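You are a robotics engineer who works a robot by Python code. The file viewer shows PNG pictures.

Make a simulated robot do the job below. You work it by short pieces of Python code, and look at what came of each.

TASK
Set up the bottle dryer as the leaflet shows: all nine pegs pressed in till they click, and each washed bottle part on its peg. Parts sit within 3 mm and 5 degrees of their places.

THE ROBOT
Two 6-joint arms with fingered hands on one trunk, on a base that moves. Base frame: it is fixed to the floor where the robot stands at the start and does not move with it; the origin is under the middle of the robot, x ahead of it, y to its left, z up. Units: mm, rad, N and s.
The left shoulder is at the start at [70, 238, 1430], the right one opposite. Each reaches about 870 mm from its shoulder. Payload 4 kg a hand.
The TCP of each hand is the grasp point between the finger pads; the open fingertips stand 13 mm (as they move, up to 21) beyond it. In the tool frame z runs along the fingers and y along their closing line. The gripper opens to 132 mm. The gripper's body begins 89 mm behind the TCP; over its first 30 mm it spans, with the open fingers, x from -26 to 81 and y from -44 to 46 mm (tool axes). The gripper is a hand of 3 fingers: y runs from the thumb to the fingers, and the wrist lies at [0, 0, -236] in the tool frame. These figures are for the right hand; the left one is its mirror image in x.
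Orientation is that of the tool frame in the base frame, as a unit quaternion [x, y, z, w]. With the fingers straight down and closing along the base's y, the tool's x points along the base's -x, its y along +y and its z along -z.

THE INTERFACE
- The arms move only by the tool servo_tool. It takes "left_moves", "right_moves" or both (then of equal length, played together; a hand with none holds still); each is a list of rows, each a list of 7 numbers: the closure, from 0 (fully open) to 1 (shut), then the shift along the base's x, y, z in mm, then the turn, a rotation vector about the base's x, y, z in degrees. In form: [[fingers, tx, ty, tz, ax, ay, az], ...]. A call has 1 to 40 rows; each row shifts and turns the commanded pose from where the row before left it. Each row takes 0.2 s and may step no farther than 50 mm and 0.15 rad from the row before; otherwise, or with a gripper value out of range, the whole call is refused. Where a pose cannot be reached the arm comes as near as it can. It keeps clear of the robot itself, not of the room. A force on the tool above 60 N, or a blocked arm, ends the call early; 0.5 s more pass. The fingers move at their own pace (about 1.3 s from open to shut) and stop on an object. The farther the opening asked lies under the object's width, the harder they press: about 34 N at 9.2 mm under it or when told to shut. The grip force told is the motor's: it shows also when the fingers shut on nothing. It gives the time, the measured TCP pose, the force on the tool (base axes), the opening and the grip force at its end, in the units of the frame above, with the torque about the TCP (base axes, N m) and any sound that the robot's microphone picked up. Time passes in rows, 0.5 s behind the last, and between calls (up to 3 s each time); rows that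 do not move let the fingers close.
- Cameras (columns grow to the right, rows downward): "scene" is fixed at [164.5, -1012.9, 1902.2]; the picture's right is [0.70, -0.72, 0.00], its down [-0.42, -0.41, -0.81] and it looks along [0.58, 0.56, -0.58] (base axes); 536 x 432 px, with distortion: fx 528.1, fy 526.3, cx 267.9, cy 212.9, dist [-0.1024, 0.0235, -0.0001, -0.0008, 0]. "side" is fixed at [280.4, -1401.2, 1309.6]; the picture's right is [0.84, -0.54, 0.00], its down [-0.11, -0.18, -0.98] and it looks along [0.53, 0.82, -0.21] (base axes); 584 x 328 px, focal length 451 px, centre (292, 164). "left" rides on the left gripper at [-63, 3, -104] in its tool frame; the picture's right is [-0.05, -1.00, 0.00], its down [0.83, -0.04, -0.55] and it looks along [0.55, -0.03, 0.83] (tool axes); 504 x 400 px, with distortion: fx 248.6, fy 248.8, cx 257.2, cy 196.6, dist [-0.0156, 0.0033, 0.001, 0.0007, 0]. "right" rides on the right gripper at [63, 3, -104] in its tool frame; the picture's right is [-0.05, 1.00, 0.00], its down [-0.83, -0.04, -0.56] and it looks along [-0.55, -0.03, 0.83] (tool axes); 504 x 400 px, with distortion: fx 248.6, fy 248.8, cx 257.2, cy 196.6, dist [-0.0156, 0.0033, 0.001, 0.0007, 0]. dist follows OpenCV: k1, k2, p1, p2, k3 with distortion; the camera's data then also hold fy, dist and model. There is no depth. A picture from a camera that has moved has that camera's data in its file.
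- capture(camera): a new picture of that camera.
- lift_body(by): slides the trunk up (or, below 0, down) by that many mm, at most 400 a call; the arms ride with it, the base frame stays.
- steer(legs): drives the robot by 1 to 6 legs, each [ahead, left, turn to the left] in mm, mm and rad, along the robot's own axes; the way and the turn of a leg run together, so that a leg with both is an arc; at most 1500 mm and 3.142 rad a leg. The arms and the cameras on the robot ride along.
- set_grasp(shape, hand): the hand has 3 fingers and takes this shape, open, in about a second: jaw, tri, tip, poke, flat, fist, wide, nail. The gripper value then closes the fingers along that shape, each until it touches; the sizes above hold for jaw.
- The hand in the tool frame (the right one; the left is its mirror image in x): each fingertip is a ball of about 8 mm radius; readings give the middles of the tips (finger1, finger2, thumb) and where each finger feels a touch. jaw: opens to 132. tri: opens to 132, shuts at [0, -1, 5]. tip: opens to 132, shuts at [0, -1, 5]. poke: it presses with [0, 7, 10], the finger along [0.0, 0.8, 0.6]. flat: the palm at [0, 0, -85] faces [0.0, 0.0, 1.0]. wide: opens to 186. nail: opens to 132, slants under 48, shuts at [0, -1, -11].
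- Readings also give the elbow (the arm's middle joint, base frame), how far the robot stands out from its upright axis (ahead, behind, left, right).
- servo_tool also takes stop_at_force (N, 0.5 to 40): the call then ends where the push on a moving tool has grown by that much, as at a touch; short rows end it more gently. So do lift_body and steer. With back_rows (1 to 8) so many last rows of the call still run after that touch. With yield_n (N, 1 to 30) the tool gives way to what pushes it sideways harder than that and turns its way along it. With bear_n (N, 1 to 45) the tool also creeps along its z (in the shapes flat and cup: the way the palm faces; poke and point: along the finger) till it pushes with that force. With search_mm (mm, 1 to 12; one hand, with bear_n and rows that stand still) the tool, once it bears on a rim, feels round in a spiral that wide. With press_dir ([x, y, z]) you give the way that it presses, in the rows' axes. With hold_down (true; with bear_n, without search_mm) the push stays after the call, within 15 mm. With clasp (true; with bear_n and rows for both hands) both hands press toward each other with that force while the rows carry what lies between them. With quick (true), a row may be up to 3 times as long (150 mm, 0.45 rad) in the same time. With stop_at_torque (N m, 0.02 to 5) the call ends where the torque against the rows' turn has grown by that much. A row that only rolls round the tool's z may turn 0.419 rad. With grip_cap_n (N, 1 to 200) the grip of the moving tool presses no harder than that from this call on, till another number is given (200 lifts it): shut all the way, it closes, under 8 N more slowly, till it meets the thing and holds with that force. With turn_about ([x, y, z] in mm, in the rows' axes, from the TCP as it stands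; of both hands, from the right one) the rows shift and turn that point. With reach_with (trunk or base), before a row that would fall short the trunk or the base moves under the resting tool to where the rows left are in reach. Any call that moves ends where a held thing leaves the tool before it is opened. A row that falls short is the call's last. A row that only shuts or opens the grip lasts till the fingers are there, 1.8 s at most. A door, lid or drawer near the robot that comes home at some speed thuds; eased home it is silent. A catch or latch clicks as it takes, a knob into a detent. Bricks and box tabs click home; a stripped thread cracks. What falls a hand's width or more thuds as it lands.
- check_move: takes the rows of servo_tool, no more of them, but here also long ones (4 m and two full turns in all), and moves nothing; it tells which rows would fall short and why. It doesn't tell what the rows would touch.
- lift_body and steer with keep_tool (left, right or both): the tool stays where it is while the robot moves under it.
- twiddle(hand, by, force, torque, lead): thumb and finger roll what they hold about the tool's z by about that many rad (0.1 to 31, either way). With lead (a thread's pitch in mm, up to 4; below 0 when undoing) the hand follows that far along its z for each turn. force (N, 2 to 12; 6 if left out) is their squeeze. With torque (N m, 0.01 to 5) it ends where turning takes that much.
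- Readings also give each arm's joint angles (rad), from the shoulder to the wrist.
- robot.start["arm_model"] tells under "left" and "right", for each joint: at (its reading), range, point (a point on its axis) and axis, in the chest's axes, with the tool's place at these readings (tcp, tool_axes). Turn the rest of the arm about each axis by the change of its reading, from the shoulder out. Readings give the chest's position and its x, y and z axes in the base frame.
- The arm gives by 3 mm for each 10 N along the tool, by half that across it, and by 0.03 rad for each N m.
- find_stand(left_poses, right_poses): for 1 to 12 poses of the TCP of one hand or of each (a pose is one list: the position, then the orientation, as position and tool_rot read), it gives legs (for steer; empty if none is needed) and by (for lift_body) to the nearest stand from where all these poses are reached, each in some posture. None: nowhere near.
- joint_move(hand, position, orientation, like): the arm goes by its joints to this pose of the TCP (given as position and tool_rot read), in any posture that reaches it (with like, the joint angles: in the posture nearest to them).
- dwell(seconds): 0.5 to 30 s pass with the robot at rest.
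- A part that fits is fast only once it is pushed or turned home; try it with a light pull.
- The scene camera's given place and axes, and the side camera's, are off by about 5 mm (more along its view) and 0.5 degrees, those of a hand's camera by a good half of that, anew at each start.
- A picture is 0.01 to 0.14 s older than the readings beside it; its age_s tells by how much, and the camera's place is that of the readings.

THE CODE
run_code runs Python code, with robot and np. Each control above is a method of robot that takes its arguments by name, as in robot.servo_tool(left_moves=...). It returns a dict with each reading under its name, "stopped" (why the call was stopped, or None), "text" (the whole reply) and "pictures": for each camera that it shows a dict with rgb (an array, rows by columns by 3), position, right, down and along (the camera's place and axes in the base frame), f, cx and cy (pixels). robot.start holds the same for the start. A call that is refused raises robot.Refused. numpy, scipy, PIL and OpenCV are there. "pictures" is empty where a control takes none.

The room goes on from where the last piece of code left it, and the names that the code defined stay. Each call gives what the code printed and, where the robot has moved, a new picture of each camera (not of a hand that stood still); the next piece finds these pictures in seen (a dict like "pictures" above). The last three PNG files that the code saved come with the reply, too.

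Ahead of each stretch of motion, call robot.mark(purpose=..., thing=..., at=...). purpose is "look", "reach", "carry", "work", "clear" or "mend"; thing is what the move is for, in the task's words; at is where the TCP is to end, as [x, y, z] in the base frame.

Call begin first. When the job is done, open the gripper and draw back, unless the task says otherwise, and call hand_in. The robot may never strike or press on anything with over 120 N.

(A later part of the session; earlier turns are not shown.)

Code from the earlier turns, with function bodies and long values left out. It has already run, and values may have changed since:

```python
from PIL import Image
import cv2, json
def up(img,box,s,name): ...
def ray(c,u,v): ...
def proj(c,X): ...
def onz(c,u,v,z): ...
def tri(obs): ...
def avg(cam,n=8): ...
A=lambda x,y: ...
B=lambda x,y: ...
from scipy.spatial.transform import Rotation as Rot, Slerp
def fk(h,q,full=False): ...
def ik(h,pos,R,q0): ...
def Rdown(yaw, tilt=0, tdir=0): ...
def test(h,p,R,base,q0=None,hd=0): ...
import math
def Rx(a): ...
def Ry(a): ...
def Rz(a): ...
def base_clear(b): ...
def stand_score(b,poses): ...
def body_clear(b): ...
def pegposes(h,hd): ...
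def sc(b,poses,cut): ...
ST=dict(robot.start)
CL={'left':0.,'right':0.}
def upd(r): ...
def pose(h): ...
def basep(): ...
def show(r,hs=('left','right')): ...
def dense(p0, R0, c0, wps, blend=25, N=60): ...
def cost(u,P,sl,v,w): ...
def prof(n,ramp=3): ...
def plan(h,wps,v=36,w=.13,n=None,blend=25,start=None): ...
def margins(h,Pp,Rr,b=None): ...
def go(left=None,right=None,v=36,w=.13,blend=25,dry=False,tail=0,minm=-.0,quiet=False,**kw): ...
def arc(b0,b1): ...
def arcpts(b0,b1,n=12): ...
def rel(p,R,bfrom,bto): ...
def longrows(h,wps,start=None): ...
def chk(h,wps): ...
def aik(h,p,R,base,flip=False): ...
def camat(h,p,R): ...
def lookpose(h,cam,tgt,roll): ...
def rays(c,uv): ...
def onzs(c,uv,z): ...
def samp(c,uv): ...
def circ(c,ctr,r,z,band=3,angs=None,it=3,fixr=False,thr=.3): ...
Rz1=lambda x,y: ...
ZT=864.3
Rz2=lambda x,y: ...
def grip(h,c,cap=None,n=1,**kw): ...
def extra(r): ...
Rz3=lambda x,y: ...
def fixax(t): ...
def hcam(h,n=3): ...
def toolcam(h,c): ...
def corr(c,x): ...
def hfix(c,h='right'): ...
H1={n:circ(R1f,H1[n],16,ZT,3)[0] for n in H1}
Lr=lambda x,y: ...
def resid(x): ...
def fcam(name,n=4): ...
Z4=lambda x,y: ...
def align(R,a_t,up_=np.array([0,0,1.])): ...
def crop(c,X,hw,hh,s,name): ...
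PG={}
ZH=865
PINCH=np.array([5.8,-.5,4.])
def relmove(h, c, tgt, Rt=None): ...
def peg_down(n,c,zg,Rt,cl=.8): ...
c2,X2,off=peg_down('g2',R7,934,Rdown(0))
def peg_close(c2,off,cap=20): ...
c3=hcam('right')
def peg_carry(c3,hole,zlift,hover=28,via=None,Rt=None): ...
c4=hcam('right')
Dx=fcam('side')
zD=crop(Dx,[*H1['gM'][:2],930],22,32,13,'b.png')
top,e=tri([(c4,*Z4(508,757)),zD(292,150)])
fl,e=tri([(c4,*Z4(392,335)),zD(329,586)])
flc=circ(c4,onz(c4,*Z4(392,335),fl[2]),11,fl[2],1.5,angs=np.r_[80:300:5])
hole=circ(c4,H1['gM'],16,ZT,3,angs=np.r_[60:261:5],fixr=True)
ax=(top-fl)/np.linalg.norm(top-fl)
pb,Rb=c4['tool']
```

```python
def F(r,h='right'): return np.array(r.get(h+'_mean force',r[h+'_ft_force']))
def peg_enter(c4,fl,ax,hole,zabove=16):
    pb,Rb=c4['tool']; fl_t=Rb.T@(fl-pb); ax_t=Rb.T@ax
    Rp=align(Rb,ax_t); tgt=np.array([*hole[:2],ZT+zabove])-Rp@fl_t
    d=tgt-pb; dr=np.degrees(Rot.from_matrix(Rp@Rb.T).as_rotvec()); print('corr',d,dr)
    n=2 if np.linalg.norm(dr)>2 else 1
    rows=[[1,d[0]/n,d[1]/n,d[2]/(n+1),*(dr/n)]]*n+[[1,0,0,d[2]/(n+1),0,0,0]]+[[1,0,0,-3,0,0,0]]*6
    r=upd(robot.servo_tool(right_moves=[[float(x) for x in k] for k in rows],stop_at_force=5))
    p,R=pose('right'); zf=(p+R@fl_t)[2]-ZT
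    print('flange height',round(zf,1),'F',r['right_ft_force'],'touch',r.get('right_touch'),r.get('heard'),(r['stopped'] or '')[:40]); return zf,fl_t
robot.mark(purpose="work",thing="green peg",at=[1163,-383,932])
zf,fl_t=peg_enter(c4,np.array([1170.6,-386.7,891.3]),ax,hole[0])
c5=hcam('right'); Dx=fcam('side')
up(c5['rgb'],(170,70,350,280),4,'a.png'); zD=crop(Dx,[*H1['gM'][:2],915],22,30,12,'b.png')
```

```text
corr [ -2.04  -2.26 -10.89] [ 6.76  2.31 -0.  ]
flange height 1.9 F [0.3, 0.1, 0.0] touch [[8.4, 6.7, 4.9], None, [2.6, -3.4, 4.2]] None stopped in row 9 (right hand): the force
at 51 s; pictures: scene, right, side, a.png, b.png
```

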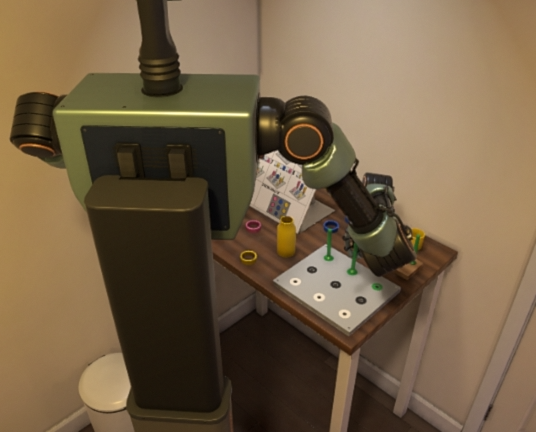

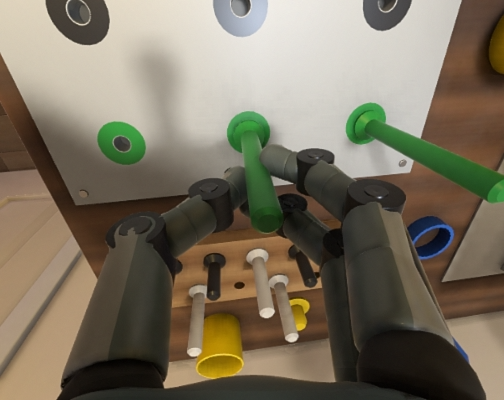

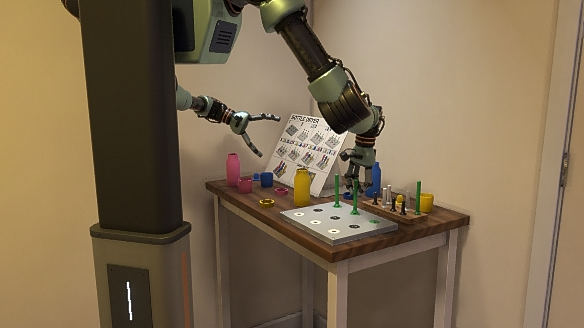

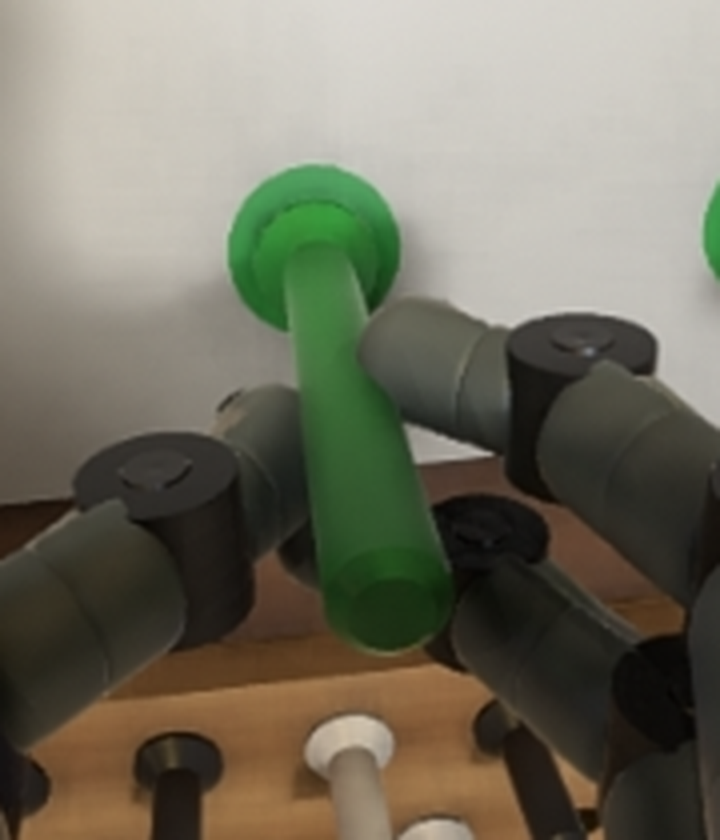

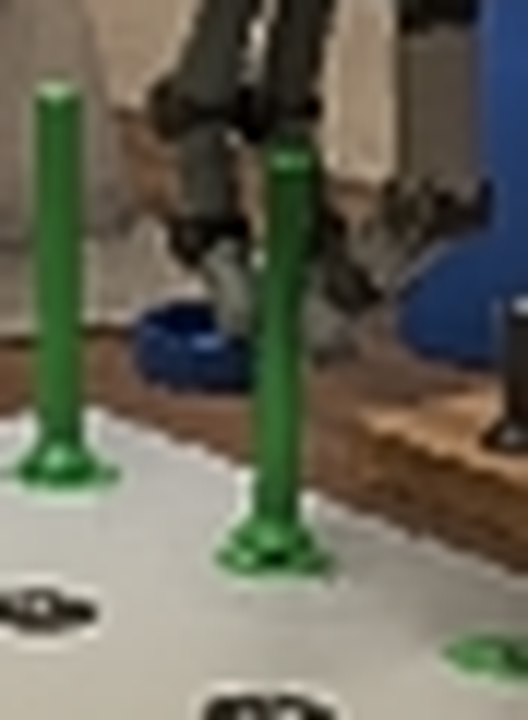

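```python
def peg_press(first=14,maxmore=3):
    heard=False
    for k in range(1+maxmore):
        d=first if k==0 else 4; n=int(np.ceil(d/2.4))
        r=upd(robot.servo_tool(right_moves=[[1,0,0,-d/n,0,0,0]]*n+[[1,0,0,0,0,0,0]]*2))
        print('press',pose('right')[0],F(r),r.get('heard'),r.get('right_touch'),r['stopped'])
        if r.get('heard'): heard=True; break
        if F(r)[2]>30 or r['stopped']: break
    return heard,F(r)[2]
def peg_pull(fz):
    d=(fz+4.5)/1.8; n=int(np.ceil(d/4))
    r=upd(robot.servo_tool(right_moves=[[1,0,0,d/n,0,0,0]]*n+[[1,0,0,0,0,0,0]]*2))
    print('pull',pose('right')[0],F(r),r.get('heard'))
    if F(r)[2]>-2:
        r=upd(robot.servo_tool(right_moves=[[1,0,0,(F(r)[2]+4)/1.8,0,0,0]]+[[1,0,0,0,0,0,0]]*2)); print('pull',pose('right')[0],F(r),r.get('heard'))
    return F(r)[2]<-2
heard,fz=peg_press()
if heard: print(peg_pull(fz))
c5=hcam('right'); Dx=fcam('side')
up(c5['rgb'],(170,70,350,280),3,'a.png'); zD=crop(Dx,[*H1['gM'][:2],915],22,30,10,'b.png')
```

```text
press [1169.8 -383.5  930.7] [ 1.    0.38 14.37] snap [[9.4, 7.0, 3.8], None, [1.7, -2.3, 3.6]] None
pull [1169.2 -385.7  933.1] [ 0.82  0.51 -3.8 ] None
True
at 54 s; pictures: scene, right, side, a.png, b.png
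```

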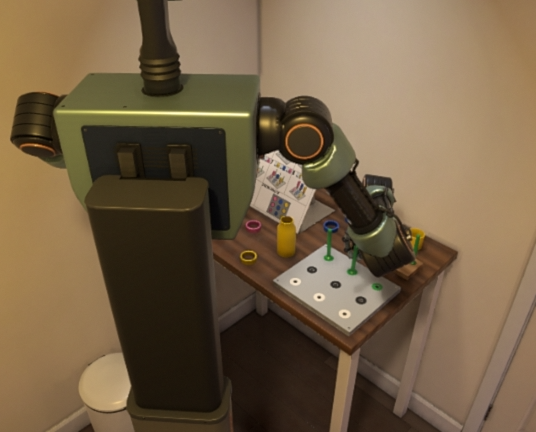

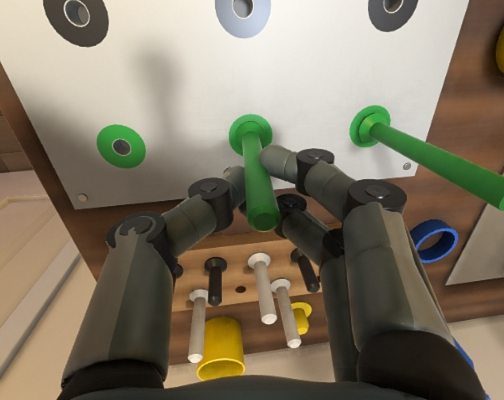

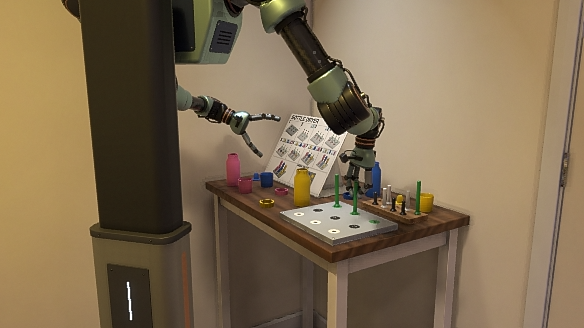

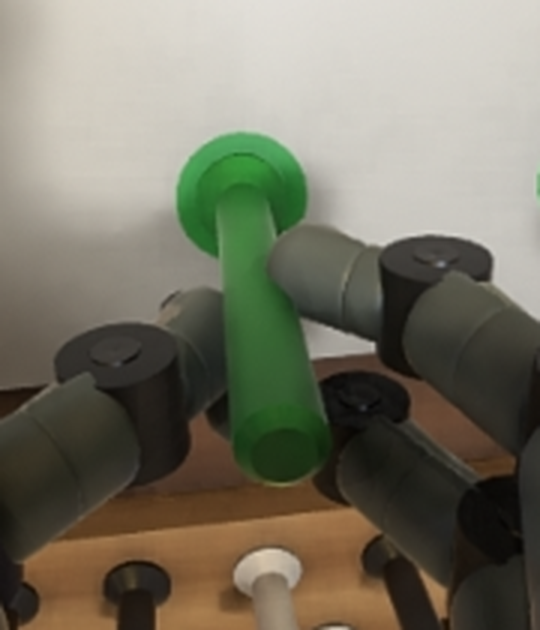

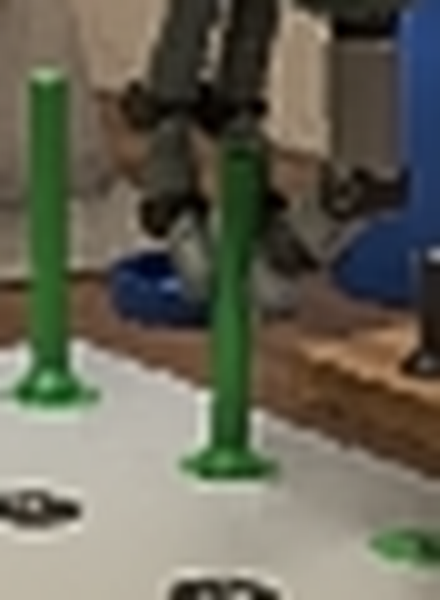

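```python
AXT=np.array([.04,.11,-.99]); AXT/=np.linalg.norm(AXT)
PINCH=np.array([4.8,1.2,4.])
RP0=align(Rdown(0),AXT)
def peg_next(n,zg,Rt,zclear,zpre,name,via=None,cl=.8):
    robot.mark(purpose="clear",thing="peg",at=[float(x) for x in pose('right')[0]+[0,0,60]])
    r=grip('right',.78)
    t=np.array([*PG[n][:2],zpre-4])-Rt@PINCH
    robot.mark(purpose="reach",thing=name,at=[float(t[0]),float(t[1]),zg])
    p,R=pose('right')
    w=[((*p[:2],zclear),R,.78)]+(via or [])+([((*t[:2],max(zclear,zpre)),Rt,cl)] if zclear>zpre+8 else [])+[(t,Rt,cl)]
    r=go(right=w,blend=14)
    return hcam('right')
c1=peg_next('g3',934,RP0,1003,1000,'green peg')
c2,X2,off=peg_down('g3',c1,934,RP0)
up(c2['rgb'],(150,60,370,280),3,'a.png')
Dx=fcam('side'); zD=crop(Dx,[*H1['gM'][:2],915],30,30,10,'b.png')
```

```text
right rows 10 min margin 0.464 at 3 q end [ 0.41  0.78  0.    0.86  0.83 -1.47 -1.35] elbow [1036. -569. 1294.]
t 58.7 stopped: None base [ 589.9 -341.4   40.7 1489. ]
  right [1334.1 -490.6 1001.9] z [-0.038, 0.108, -0.993] x [-0.999, -0.004, 0.038] F [0.3, -0.2, 0.2] M [0.0, 0.0, -0.02] gap 27.9 grip 0.0
     q [0.363, 0.805, 0.0, 0.93, 0.86, -1.475, -1.319] tips [[11.7, 22.7, 4.8], [-11.6, 21.3, 4.5], [0.1, -21.9, 4.8]]
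  + right joints allow a turn about the tool's z of [4.189, -1.571]
flange [1327.41 -487.32  865.  ] 0.13 peg in tool [5.35 2.83 4.54] tool z [-0.037, 0.109, -0.993] TCP [1332.92 -490.61  932.05]
at 61 s; pictures: scene, right, side, a.png, b.png
```

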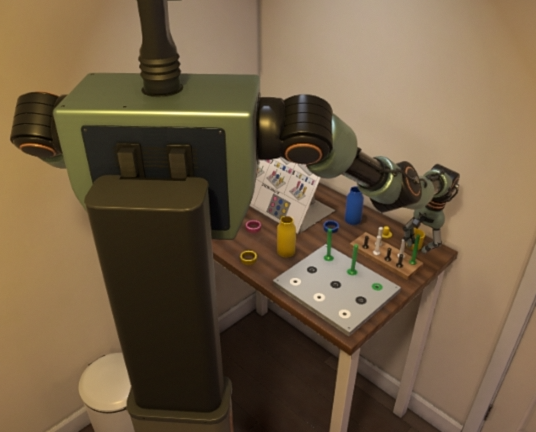

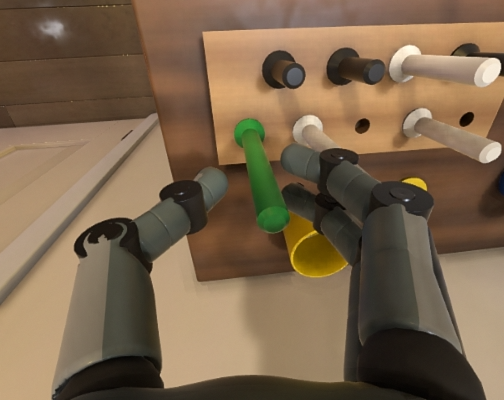

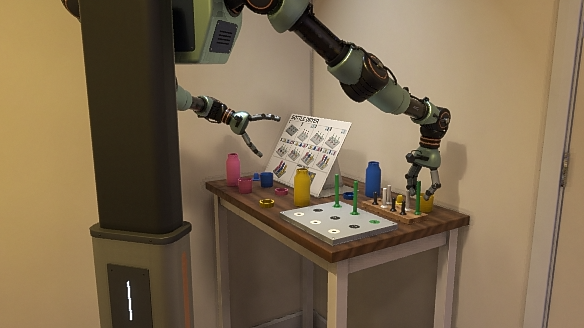

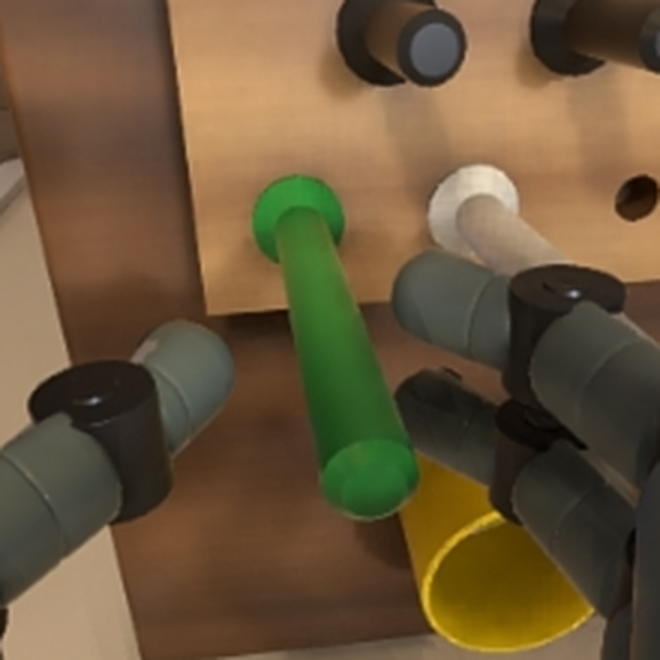

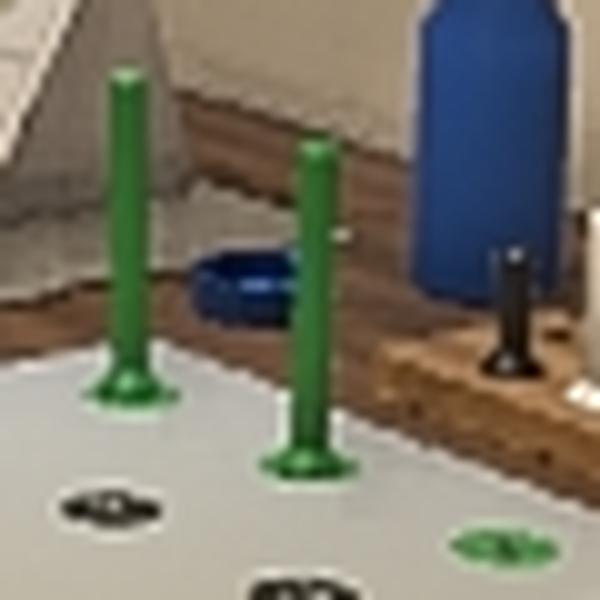

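```python
def overlay(c,circles,box,s,name,pts_=()):
    im=Image.fromarray(c['rgb']).crop(box); im=np.array(im.resize((int(im.width*s),int(im.height*s)),Image.LANCZOS))
    a=np.radians(np.arange(0,360,10))
    for C,r_ in circles:
        X=np.array(C)+r_*np.stack([np.cos(a),np.sin(a),0*a],1)
        for u,v in proj(c,np.vstack([X,C])): cv2.circle(im,(int((u-box[0]+.5)*s),int((v-box[1]+.5)*s)),1,(255,0,0),-1)
    for X in pts_:
        u,v=proj(c,X)[0]; cv2.drawMarker(im,(int((u-box[0]+.5)*s),int((v-box[1]+.5)*s)),(0,255,255),cv2.MARKER_CROSS,12,1)
    Image.fromarray(im).save(name)
def peg_measure(c3,X3,hole,L):
    pb3,Rb3=c3['tool']; fl0=Rb3.T@(X3-pb3)
    c4=hcam('right',4); pb,Rb=c4['tool']; X=pb+Rb@fl0
    yaw=math.degrees(math.atan2(Rb[1,0],Rb[0,0]))
    best=None
    for dx in (-3,0,3):
        for dy in (-3,0,3):
            C,_,e=circ(c4,X+[dx,dy,0],11.1,X[2],2.2,angs=yaw+np.r_[-100:111:5],fixr=True)
            if best is None or e<best[1]: best=(C,e)
    fl=best[0]
    t=ST.get('right_touch'); pin=PINCH.copy()
    if t and t[0] and t[2]: pin=.5*pin+.5*((np.array(t[0])+np.array(t[2]))/2-[1.5,0,0]); pin[2]=4
    ax=pb+Rb@pin-fl; ax/=np.linalg.norm(ax)
    H,_,eh=circ(c4,H1[hole],16,ZT,3,angs=yaw+np.r_[-100:101:5],fixr=True)
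    print('flange',fl,round(best[1],2),'moved in hand',Rb.T@(fl-X),'lean',np.degrees(ax[:2]),'hole',H,round(eh,2),H-H1[hole])
    overlay(c4,[(fl,11.1),(H,16)],(180,70,340,250),4.5,'a.png',[fl+ax*L])
    return c4,fl,ax,H
r=peg_close(c2,off)
c3=hcam('right'); X3=circ(c3,X2,11,ZH,2.5,fixr=True)[0]
t=r.get('right_touch')
if t and t[0] and t[2]:
    robot.mark(purpose="carry",thing="green peg",at=[1169,-474,932])
    r=peg_carry(c3,'gR',1000)
    c4,fl,ax,H=peg_measure(c3,X3,'gR',104.5)
    Dx=fcam('side'); zD=crop(Dx,[*H1['gR'][:2],930],22,30,11,'b.png')
```

```text
gap 2.5 grip 20.0 tips [[11.5, 12.2, 4.4], [-12.1, -0.6, 2.2], [0.0, -8.0, 3.6]] touch [[10.1, 6.5, 4.5], None, [1.2, -2.9, 3.1]] F [-1.4, 0.2, 0.0] None None
right rows 11 min margin 0.131 at 0 q end [-0.29  0.92  0.    1.62  1.02 -1.26 -0.85] elbow [ 944. -686. 1294.]
t 65.4 stopped: None base [ 589.9 -341.4   40.7 1489. ]
  right [1170.9 -472.9  961.4] z [-0.038, 0.108, -0.993] x [-0.999, -0.002, 0.038] F [-0.3, 0.2, 0.4] M [0.02, -0.01, -0.01] gap 2.3 grip 19.6
     q [-0.319, 0.939, 0.0, 1.642, 1.03, -1.244, -0.833] tips [[11.5, 12.2, 4.4], [-12.1, -0.6, 2.2], [0.0, -8.0, 3.6]]
  + right_touch [[9.0, 7.2, 4.6], None, [0.6, -2.9, 2.3]]
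  + right joints allow a turn about the tool's z of [3.84, -2.094]
flange [1168.89 -472.7   893.54] 0.11 moved in hand [-1.32 -0.19 -0.07] lean [-1.95  1.48] hole [1163.77 -470.62  864.3 ] 0.05 [-0.87  1.36  0.  ]
at 65 s; pictures: scene, right, side, a.png, b.png
```

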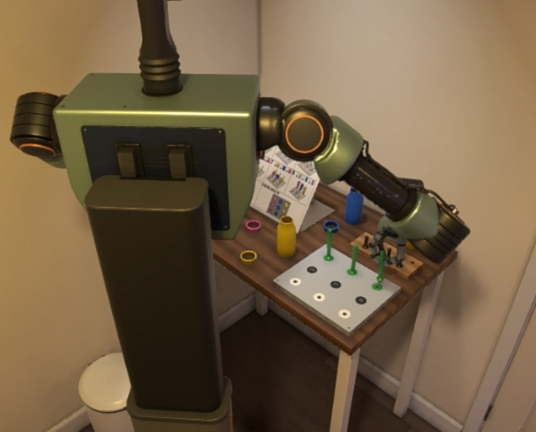

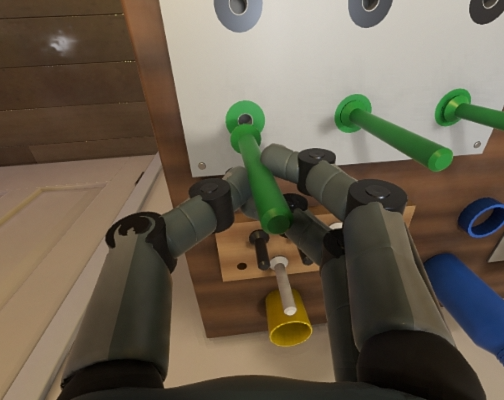

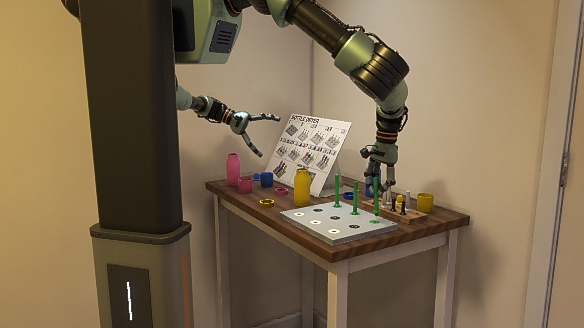

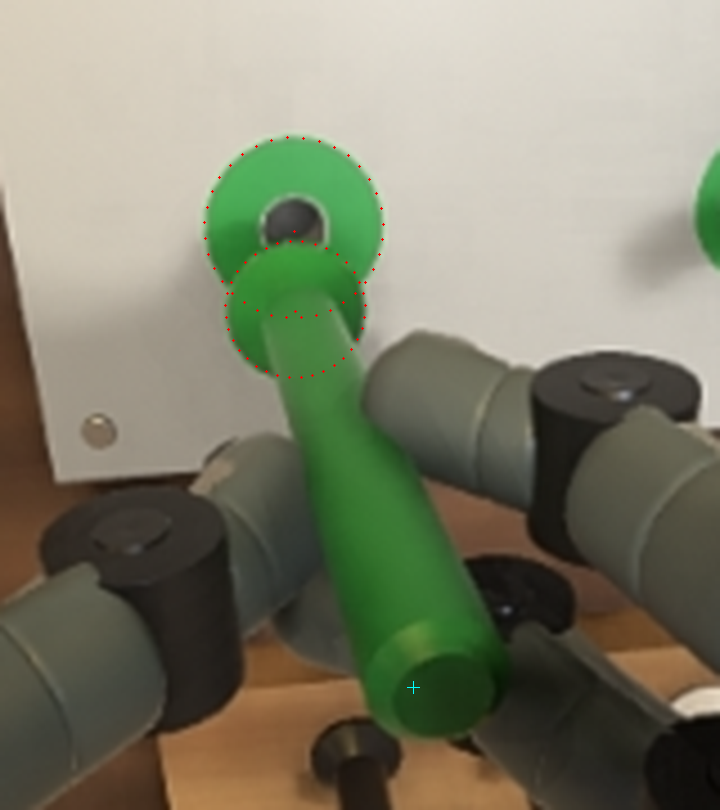

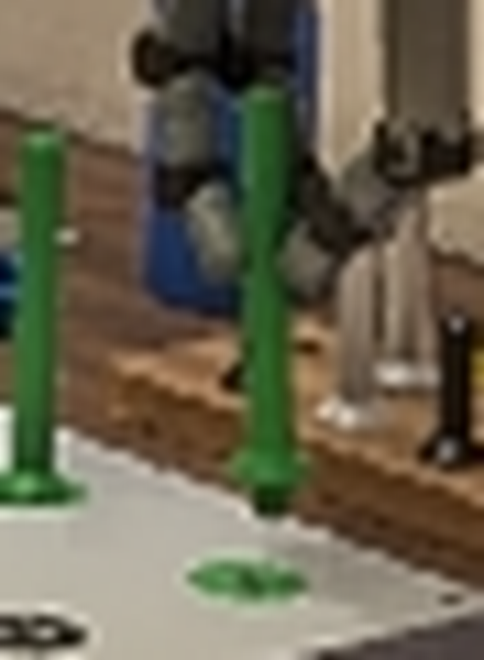

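```python
Zo=lambda x,y:(180+x/4.5-.5,70+y/4.5-.5)
def axis_from_top(c4,fl,uv,L):
    o,d=ray(c4,*uv); b=d@(o-fl); disc=b*b-((o-fl)@(o-fl)-L*L); t=-b-math.sqrt(max(disc,0)); ax=(o+t*d-fl); return ax/np.linalg.norm(ax)
ax2=axis_from_top(c4,fl,Zo(450,693),104.5); print(np.degrees(ax2[:2]))
top,e=tri([(c4,*Zo(450,693)),zD(263,90)]); f2,e2=tri([(c4,*proj(c4,fl)[0]),zD(270,470)]); ax3=(top-f2)/np.linalg.norm(top-f2); print(top,f2,e,e2,np.degrees(ax3[:2]))
ax=(ax2+ax3)/2; ax/=np.linalg.norm(ax)
pb,Rb=c4['tool']; print('axis tool',Rb.T@ax,'at grip',Rb.T@(fl+ax*((pb[2]-4-fl[2])/ax[2])-pb))
robot.mark(purpose="work",thing="green peg",at=[1168,-474,932])
zf,fl_t=peg_enter(c4,fl,ax,H)
if zf<6:
    heard,fz=peg_press()
    if heard: print(peg_pull(fz))
c5=hcam('right'); Dx=fcam('side')
up(c5['rgb'],(170,70,350,280),3,'a.png'); zD=crop(Dx,[*H1['gR'][:2],915],22,30,10,'b.png')
```

```text
[-1.4   3.07]
[1168.52 -467.15  996.18] [1169.49 -473.1   893.41] [0.7952752074106378, 0.7952752074107695] [0.6752610134361128, 0.6752610134363722] [-0.54  3.31]
axis tool [ 0.05  0.16 -0.98] at grip [2.94 3.52 4.52]
corr [ -3.97  -1.67 -13.41] [ 3.19  0.97 -0.  ]
flange height 3.9 F [0.0, 0.5, -0.6] touch [[9.2, 7.7, 4.1], None, [0.9, -2.7, 3.3]] None stopped in row 9 (right hand): the force
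press [1167.9 -473.5  928.7] [ 0.85  0.11 15.86] snap [[9.6, 7.3, 3.9], None, [1.5, -1.4, 2.8]] None
pull [1167.7 -474.2  931.2] [ 0.45  0.91 -5.08] None
True
at 71 s; pictures: scene, right, side, a.png, b.png
```

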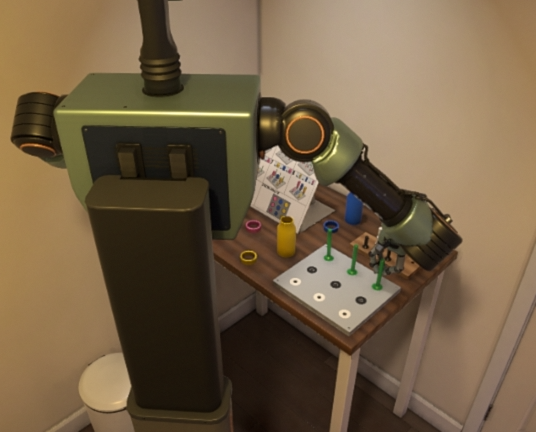

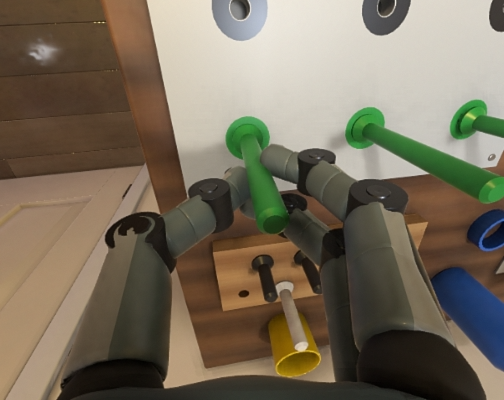

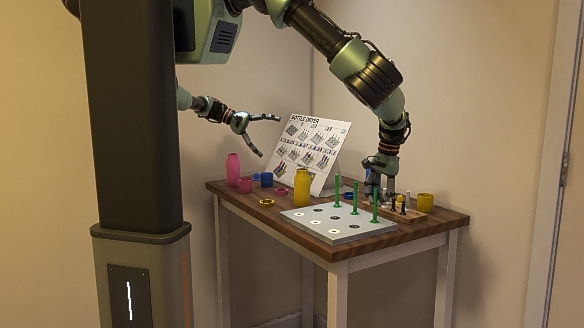

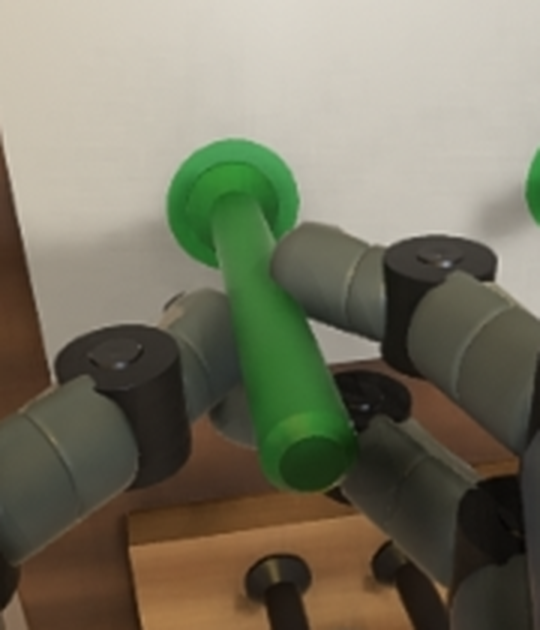

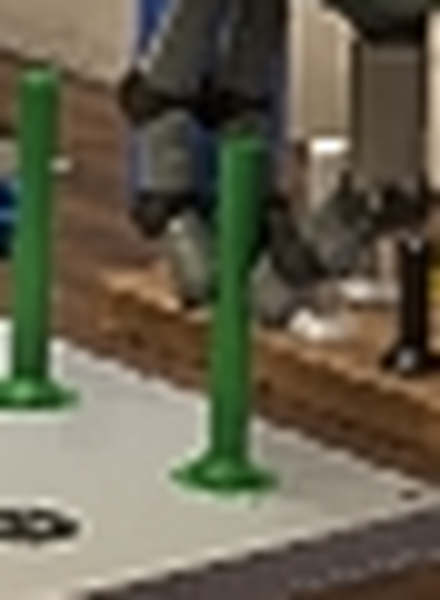

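```python
AXT=np.array([.045,.13,-.99]); AXT/=np.linalg.norm(AXT)
RPy=lambda yaw:align(Rdown(yaw),AXT)
def mcirc(c,X,r_,z,band=2.2,span=2.5,angs=None,fixr=True):
    best=None
    for dx in (0,-span,span):
        for dy in (0,-span,span):
            C,rr,e=circ(c,np.array(X)+[dx,dy,0],r_,z,band,angs=angs,fixr=fixr)
            if best is None or e<best[2]: best=(C,rr,e)
    return best
def peg_down(n,c,zg,Rt,cl=.8):
    X,_,e=mcirc(c,PG[n],11,ZH); print('pre',X,round(e,2),X-PG[n])
    assert np.linalg.norm(X-PG[n])<5
    t=np.array([*X[:2],zg-4])-Rt@PINCH; t,Rr=relmove('right',c,t,Rt); p=pose('right')[0]
    r=go(right=[((*t[:2],p[2]-(p[2]-t[2])*.3),Rr,cl),(t,Rr,cl)],v=20,blend=6,quiet=True)
    c2=hcam('right'); pb,Rb=c2['tool']; yaw=math.degrees(math.atan2(Rb[1,0],Rb[0,0]))
    X2,_,e=circ(c2,X,11,ZH,2.2,angs=yaw+np.r_[-105:106:5],fixr=True)
    off=Rb.T@(np.array([*X2[:2],pb[2]-4])-pb); print('flange',X2,round(e,2),'peg in tool',off,'TCP',pb,'F',r['right_ft_force'],r.get('right_touch'),r['stopped'])
    overlay(c2,[(X2,11)],(150,70,370,270),3.5,'a.png')
    return c2,X2,off
for n,z,y in [('k2',895,90),('k3',895,60),('k1',895,90)]: print(n,aik('right',np.array([*PG[n][:2],z])-RPy(y)@PINCH,RPy(y),basep())[:2])
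for n in ('kL','kM','kR'):
    for z in (895,1025): print(n,z,aik('right',np.array([*H1[n][:2],z]),RPy(45),basep())[:2])
```

```text
k2 (array([ 0.71,  0.48,  0.  ,  0.32,  0.38, -1.26, -2.93]), -0.03286119124284925)
k3 (array([ 0.63,  0.57,  0.  ,  0.36,  0.55, -1.26, -2.52]), 0.011470050101017759)
k1 (None, -0.1495952567104206)
kL 895 (array([ 0.04,  0.21,  0.  ,  1.46,  0.34, -1.56, -1.67]), 0.3717903474230233)
kL 1025 (array([ 0.05,  0.31,  0.  ,  1.85,  0.47, -1.93, -1.51]), 0.08026486789660003)
kM 895 (array([-0.15,  0.44,  0.  ,  1.58,  0.57, -1.49, -1.66]), 0.5215011005292951)
kM 1025 (array([-0.19,  0.71,  0.  ,  1.96,  0.83, -1.71, -1.38]), 0.3017703650165058)
kR 895 (array([-0.35,  0.7 ,  0.  ,  1.62,  0.82, -1.31, -1.65]), 0.6543640908826021)
kR 1025 (array([-0.7 ,  1.45,  0.  ,  2.  ,  1.3 , -0.99, -1.22]), -0.09569419591629424)
at 71 s; pictures: none, as the robot has not moved
```

```python
b=basep()
for zc in (1489,1460,1445,1430):
    bb=(*b[:3],zc); out=[]
    for n,z,y in [('k2',895,85),('k3',895,60),('k1',895,85),('w2',912,0),('w1',912,0),('w3',912,0)]: out.append((n,round(aik('right',np.array([*PG[n][:2],z])-RPy(y)@PINCH,RPy(y),bb)[1],2)))
    for n in ('kL','kM','kR'):
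        for z in (895,960,1000): out.append((n,z,round(aik('right',np.array([*H1[n][:2],z]),RPy(45),bb)[1],2)))
    for n in ('wL','wM','wR'):
        for z in (912,950,980): out.append((n,z,round(aik('right',np.array([*H1[n][:2],z]),RPy(0),bb)[1],2),round(aik('right',np.array([*H1[n][:2],z]),RPy(-45),bb)[1],2)))
    for y in (-290,-335,-425):
        for z in (1000,1030): out.append(('over',y,z,round(aik('right',np.array([1165,y,z]),RPy(45),bb)[1],2)))
    print(zc,out)
```

```text
1489 [('k2', -0.03), ('k3', 0.04), ('k1', -0.14), ('w2', 0.41), ('w1', -0.12), ('w3', -0.06), ('kL', 895, 0.37), ('kL', 960, 0.25), ('kL', 1000, 0.14), ('kM', 895, 0.52), ('kM', 960, 0.39), ('kM', 1000, 0.33), ('kR', 895, 0.65), ('kR', 960, 0.42), ('kR', 1000, 0.19), ('wL', 912, 0.28, 0.22), ('wL', 950, 0.3, 0.23), ('wL', 980, 0.28, 0.24), ('wM', 912, 0.58, 0.53), ('wM', 950, 0.49, 0.43), ('wM', 980, 0.4, 0.34), ('wR', 912, 0.48, 0.43), ('wR', 950, 0.37, 0.34), ('wR', 980, 0.09, 0.13), ('over', -290, 1000, 0.2), ('over', -290, 1030, 0.12), ('over', -335, 1000, 0.24), ('over', -335, 1030, 0.17), ('over', -425, 1000, 0.42), ('over', -425, 1030, 0.4)]
1460 [('k2', 0.23), ('k3', 0.33), ('k1', -0.01), ('w2', 0.56), ('w1', 0.06), ('w3', 0.19), ('kL', 895, 0.36), ('kL', 960, 0.17), ('kL', 1000, 0.07), ('kM', 895, 0.46), ('kM', 960, 0.34), ('kM', 1000, 0.3), ('kR', 895, 0.56), ('kR', 960, 0.26), ('kR', 1000, -1.01), ('wL', 912, 0.3, 0.23), ('wL', 950, 0.28, 0.24), ('wL', 980, 0.19, 0.25), ('wM', 912, 0.52, 0.46), ('wM', 950, 0.4, 0.35), ('wM', 980, 0.32, 0.26), ('wR', 912, 0.42, 0.36), ('wR', 950, 0.11, 0.14), ('wR', 980, -1.09, -1.09), ('over', -290, 1000, 0.12), ('over', -290, 1030, 0.05), ('over', -335, 1000, 0.17), ('over', -335, 1030, 0.11), ('over', -425, 1000, 0.4), ('over', -425, 1030, 0.38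)]
1445 [('k2', 0.26), ('k3', 0.42), ('k1', 0.18), ('w2', 0.55), ('w1', 0.21), ('w3', 0.31), ('kL', 895, 0.31), ('kL', 960, 0.13), ('kL', 1000, 0.03), ('kM', 895, 0.43), ('kM', 960, 0.32), ('kM', 1000, 0.28), ('kR', 895, 0.51), ('kR', 960, 0.15), ('kR', 1000, -1.06), ('wL', 912, 0.3, 0.23), ('wL', 950, 0.23, 0.25), ('wL', 980, 0.14, 0.2), ('wM', 912, 0.47, 0.42), ('wM', 950, 0.36, 0.3), ('wM', 980, 0.28, 0.22), ('wR', 912, 0.33, 0.32), ('wR', 950, -1.02, -1.01), ('wR', 980, -1.17, -1.18), ('over', -290, 1000, 0.09), ('over', -290, 1030, 0.01), ('over', -335, 1000, 0.14), ('over', -335, 1030, 0.08), ('over', -425, 1000, 0.4), ('over', -425, 1030, 0.33)]
1430 [('k2', 0.29), ('k3', 0.49), ('k1', 0.3), ('w2', 0.52), ('w1', 0.32), ('w3', 0.39), ('kL', 895, 0.27), ('kL', 960, 0.09), ('kL', 1000, -0.01), ('kM', 895, 0.4), ('kM', 960, 0.31), ('kM', 1000, 0.28), ('kR', 895, 0.44), ('kR', 960, -0.01), ('kR', 1000, -1.11), ('wL', 912, 0.3, 0.24), ('wL', 950, 0.19, 0.25), ('wL', 980, 0.1, 0.15), ('wM', 912, 0.43, 0.37), ('wM', 950, 0.32, 0.26), ('wM', 980, 0.24, 0.18), ('wR', 912, 0.2, 0.24), ('wR', 950, -1.09, -1.09), ('wR', 980, -1.26, -1.28), ('over', -290, 1000, 0.05), ('over', -290, 1030, -0.02), ('over', -335, 1000, 0.11), ('over', -335, 1030, 0.05), ('over', -425, 1000, 0.38), ('over', -425, 1030, 0.28)]
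at 71 s; pictures: none, as the robot has not moved
```

```python
b=basep()
for n,z,y in [('k2',895,-56),('k3',895,10),('k1',895,-45),('w2',912,-30),('w1',912,-45),('w3',912,-30)]: print(n,aik('right',np.array([*PG[n][:2],z])-RPy(y)@PINCH,RPy(y),b)[:2])
for n,y in (('kL',-45),('kM',-56),('kR',10),('kR',-20)):
    print(n,y,[round(aik('right',np.array([*H1[n][:2],z]),RPy(y),b)[1],2) for z in (895,960,1000,1020)])
Rt=RPy(-56)
t=np.array([*PG['k2'][:2],0])-Rt@PINCH
c1=peg_next('k2',895,Rt,1003,950,'black peg')
c2,X2,off=peg_down('k2',c1,895,Rt,cl=.82)
```

```text
k2 (array([ 0.25,  0.59,  0.  ,  0.95,  0.67, -1.18, -0.25]), 0.5975143249687054)
k3 (array([ 0.44,  0.63,  0.  ,  0.61,  0.74, -1.25, -1.62]), 0.2622822056746428)
k1 (array([ 0.43,  0.44,  0.  ,  0.82,  0.51, -1.21, -0.41]), 0.4663721903558874)
w2 (array([ 0.36,  0.54,  0.  ,  0.9 ,  0.63, -1.28, -0.7 ]), 0.5502678630696255)
w1 (array([ 0.6 ,  0.48,  0.  ,  0.57,  0.53, -1.16, -0.54]), 0.220809808363708)
w3 (array([ 0.53,  0.62,  0.  ,  0.54,  0.7 , -1.18, -0.94]), 0.19046276806428086)
kL -45 [0.35, 0.4, 0.31, 0.25]
kM -56 [0.59, 0.57, 0.46, 0.41]
kR 10 [0.61, 0.34, 0.02, -1.04]
kR -20 [0.6, 0.31, -1.0, -1.08]
right rows 13 min margin 0.241 at 3 q end [ 0.18  0.67  0.    1.17  0.73 -1.31 -0.14] elbow [ 986. -578. 1249.]
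t 76.3 stopped: None base [ 589.9 -341.4   40.7 1490.1]
  right [1288.5 -431.5  952.3] z [0.084, 0.111, -0.99] x [-0.562, 0.826, 0.045] F [-0.1, -0.6, -0.5] M [0.0, 0.02, 0.0] gap 27.3 grip 0.1
     q [0.138, 0.695, 0.0, 1.23, 0.75, -1.316, -0.106] tips [[12.1, 22.0, 5.3], [-11.5, 20.4, 5.5], [0.5, -22.1, 4.3]]
  + right joints allow a turn about the tool's z of [2.967, -2.793]
pre [1286.67 -425.    865.  ] 0.11 [-2.01  0.23  0.  ]
flange [1286.66 -424.39  865.  ] 0.12 peg in tool [4.64 0.65 4.33] TCP [1288.37 -429.06  893.84] F [0.7, 0.1, -0.4] None None
at 78 s; pictures: scene, right, side, a.png
```

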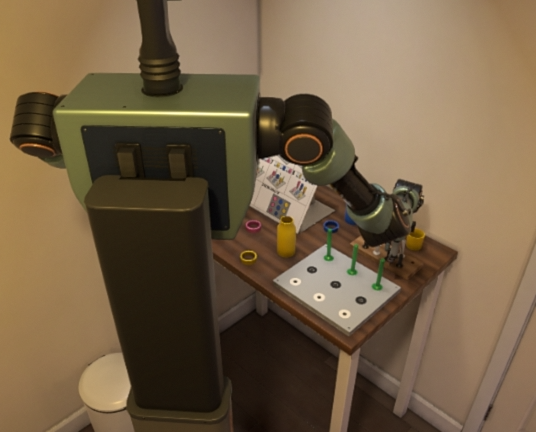

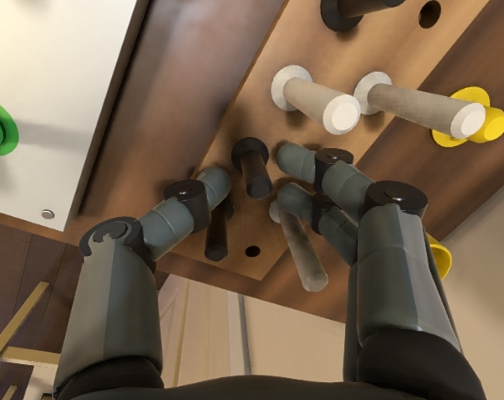

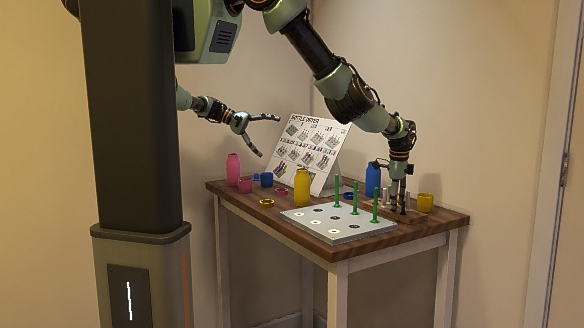

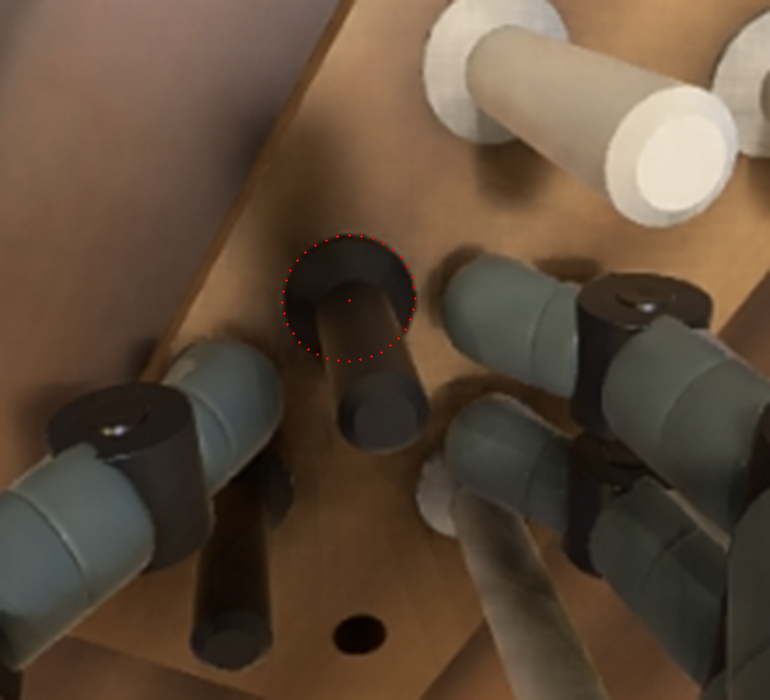

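```python
def peg_take(c2,X2,off,hole,L,name,zlift,via=None,Rt=None,hover=27):
    r=peg_close(c2,off)
    c3=hcam('right'); Rb=c3['tool'][1]; yaw=math.degrees(math.atan2(Rb[1,0],Rb[0,0]))
    X3=circ(c3,X2,11,ZH,2.5,angs=yaw+np.r_[-105:106:5],fixr=True)[0]
    t=r.get('right_touch')
    assert t and t[0] and t[2]
    p,R=pose('right'); Rt=R if Rt is None else Rt
    fl0=Rb.T@(X3-c3['tool'][0]); tg=np.array([*H1[hole][:2],ZT+hover])-Rt@fl0
    robot.mark(purpose="carry",thing=name,at=[float(tg[0]),float(tg[1]),float(tg[2]-hover)])
    w=[((*p[:2],p[2]+25),R,1)]+via(p,tg,R,Rt)+[(tg+[0,0,25],Rt,1),(tg,Rt,1)]
    r=go(right=w,v=32,blend=24)
    return (c3,X3)+peg_measure(c3,X3,hole,L)
via=lambda p,tg,R,Rt:[((*p[:2],965),R,1),((1215,(p[1]+tg[1])/2,1022),R,1),((1120,tg[1],1022),Rt,1),((*tg[:2],985),Rt,1)]
c3,X3,c4,fl,ax,H=peg_take(c2,X2,off,'kM',39.5,'black peg',1022,via)
Dx=fcam('side'); zD=crop(Dx,[*H1['kM'][:2],905],18,18,16,'b.png')
```

```text
gap 2.8 grip 11.2 tips [[12.5, 11.8, 5.8], [-12.1, 5.7, 5.0], [0.0, -11.9, 3.9]] touch [[10.2, 5.1, 5.1], None, [4.3, -6.1, 5.2]] F [-0.2, 0.5, 0.2] None None
right rows 14 min margin 0.488 at 10 q end [-0.33  0.5   0.    1.81  0.48 -1.32  0.23] elbow [ 852. -632. 1214.]
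t 82.6 stopped: None base [ 589.9 -341.4   40.7 1489.2]
  right [1092.3 -386.   922.1] z [0.083, 0.109, -0.991] x [-0.56, 0.827, 0.044] F [0.5, 0.5, 0.5] M [0.01, -0.04, 0.01] gap 1.9 grip 19.8
     q [-0.342, 0.508, 0.0, 1.841, 0.489, -1.328, 0.25] tips [[12.5, 11.8, 5.8], [-12.2, -2.1, 2.1], [0.5, -7.4, 2.9]]
  + right_touch [[10.0, 5.3, 5.7], None, [1.8, -4.1, 2.6]]
  + right joints allow a turn about the tool's z of [2.618, -3.142]
flange [1089.87 -381.32  894.46] 0.16 moved in hand [-0.79 -0.15 -0.05] lean [ 1.58 -0.61] hole [1088.86 -380.74  864.3 ] 0.08 [-0.97 -0.    0.  ]
at 83 s; pictures: scene, right, side, a.png, b.png
```

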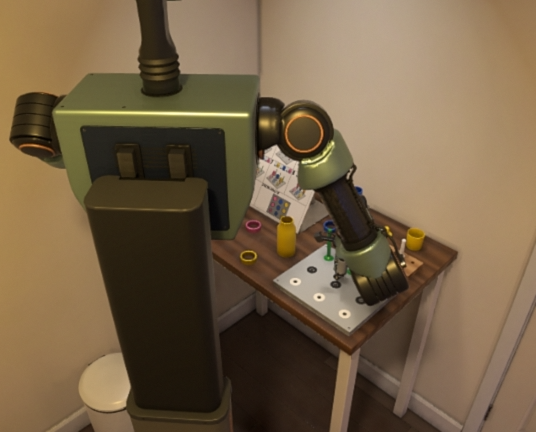

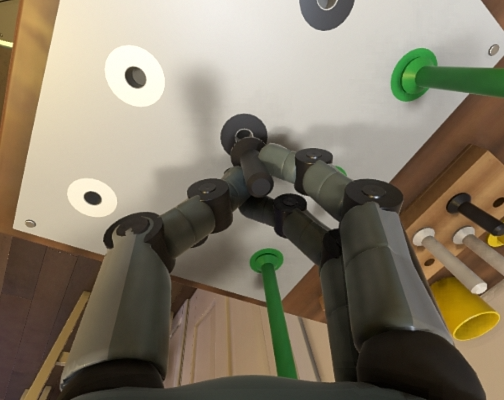

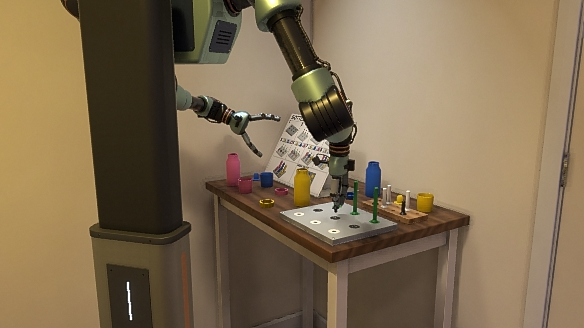

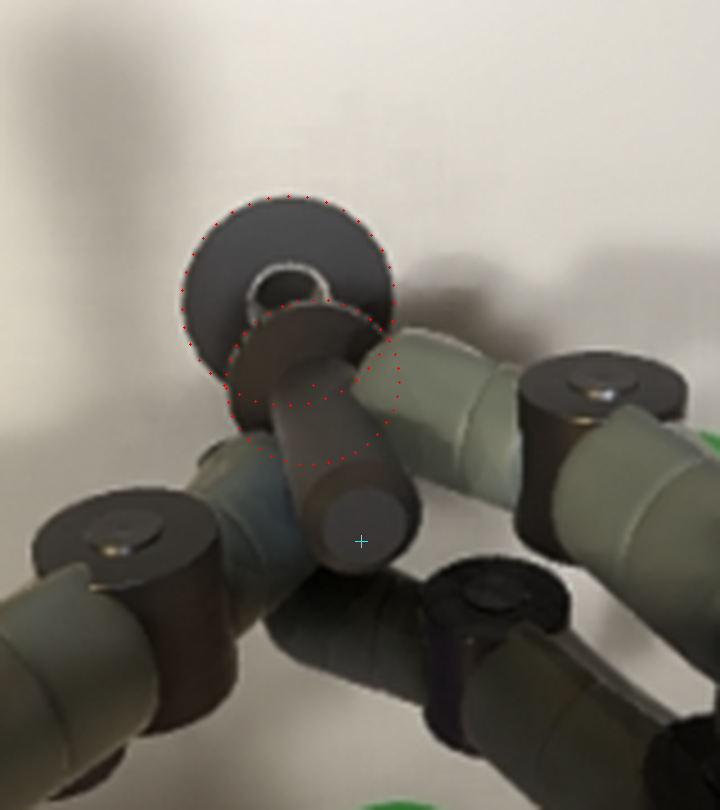

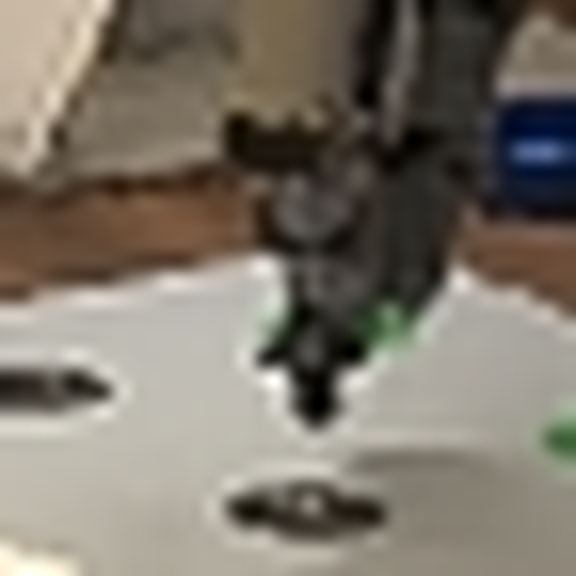

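```python
def height_on_axis(c,uv,xy):
    o,d=ray(c,*uv); t=((np.array(xy[:2])-o[:2])@d[:2])/(d[:2]@d[:2]); X=o+t*d; return X
Xt=height_on_axis(c2,(150+385/3.5-.5,70+418/3.5-.5),X2); LK=Xt[2]-ZH; print(Xt,LK)
def peg_finish(c4,fl,ax,H,name):
    pb,Rb=c4['tool']; print('lean',np.degrees(ax[:2]),'axis tool',Rb.T@ax)
    robot.mark(purpose="work",thing=name,at=[float(x) for x in pb+H-fl])
    zf,fl_t=peg_enter(c4,fl,ax,H); ok=False
    if zf<6:
        heard,fz=peg_press()
        if heard: ok=peg_pull(fz)
    c5=hcam('right'); up(c5['rgb'],(170,70,350,250),3,'a.png'); print('ok',ok); return ok
ax2=axis_from_top(c4,fl,Zo(365,526),LK)
ok=peg_finish(c4,fl,ax2,H,'black peg')
```

```text
[1286.91 -424.14  905.58] 40.580701406928256
lean [0.17 2.27] axis tool [ 0.08  0.16 -0.99]
corr [ -1.09  -0.52 -14.37] [ 2.27 -0.17 -0.  ]
flange height 4.6 F [-0.1, 0.4, 0.8] touch [[10.4, 5.9, 5.3], None, [3.1, -4.7, 4.4]] None stopped in row 8 (right hand): the force
press [1091.1 -385.7  888.3] [ 0.89 -2.08 16.27] snap [[10.5, 5.6, 4.8], None, [3.1, -4.1, 3.6]] None
pull [1091.2 -386.8  891.6] [ 1.53  1.45 -4.75] None
ok True
at 88 s; pictures: scene, right, side, a.png
```

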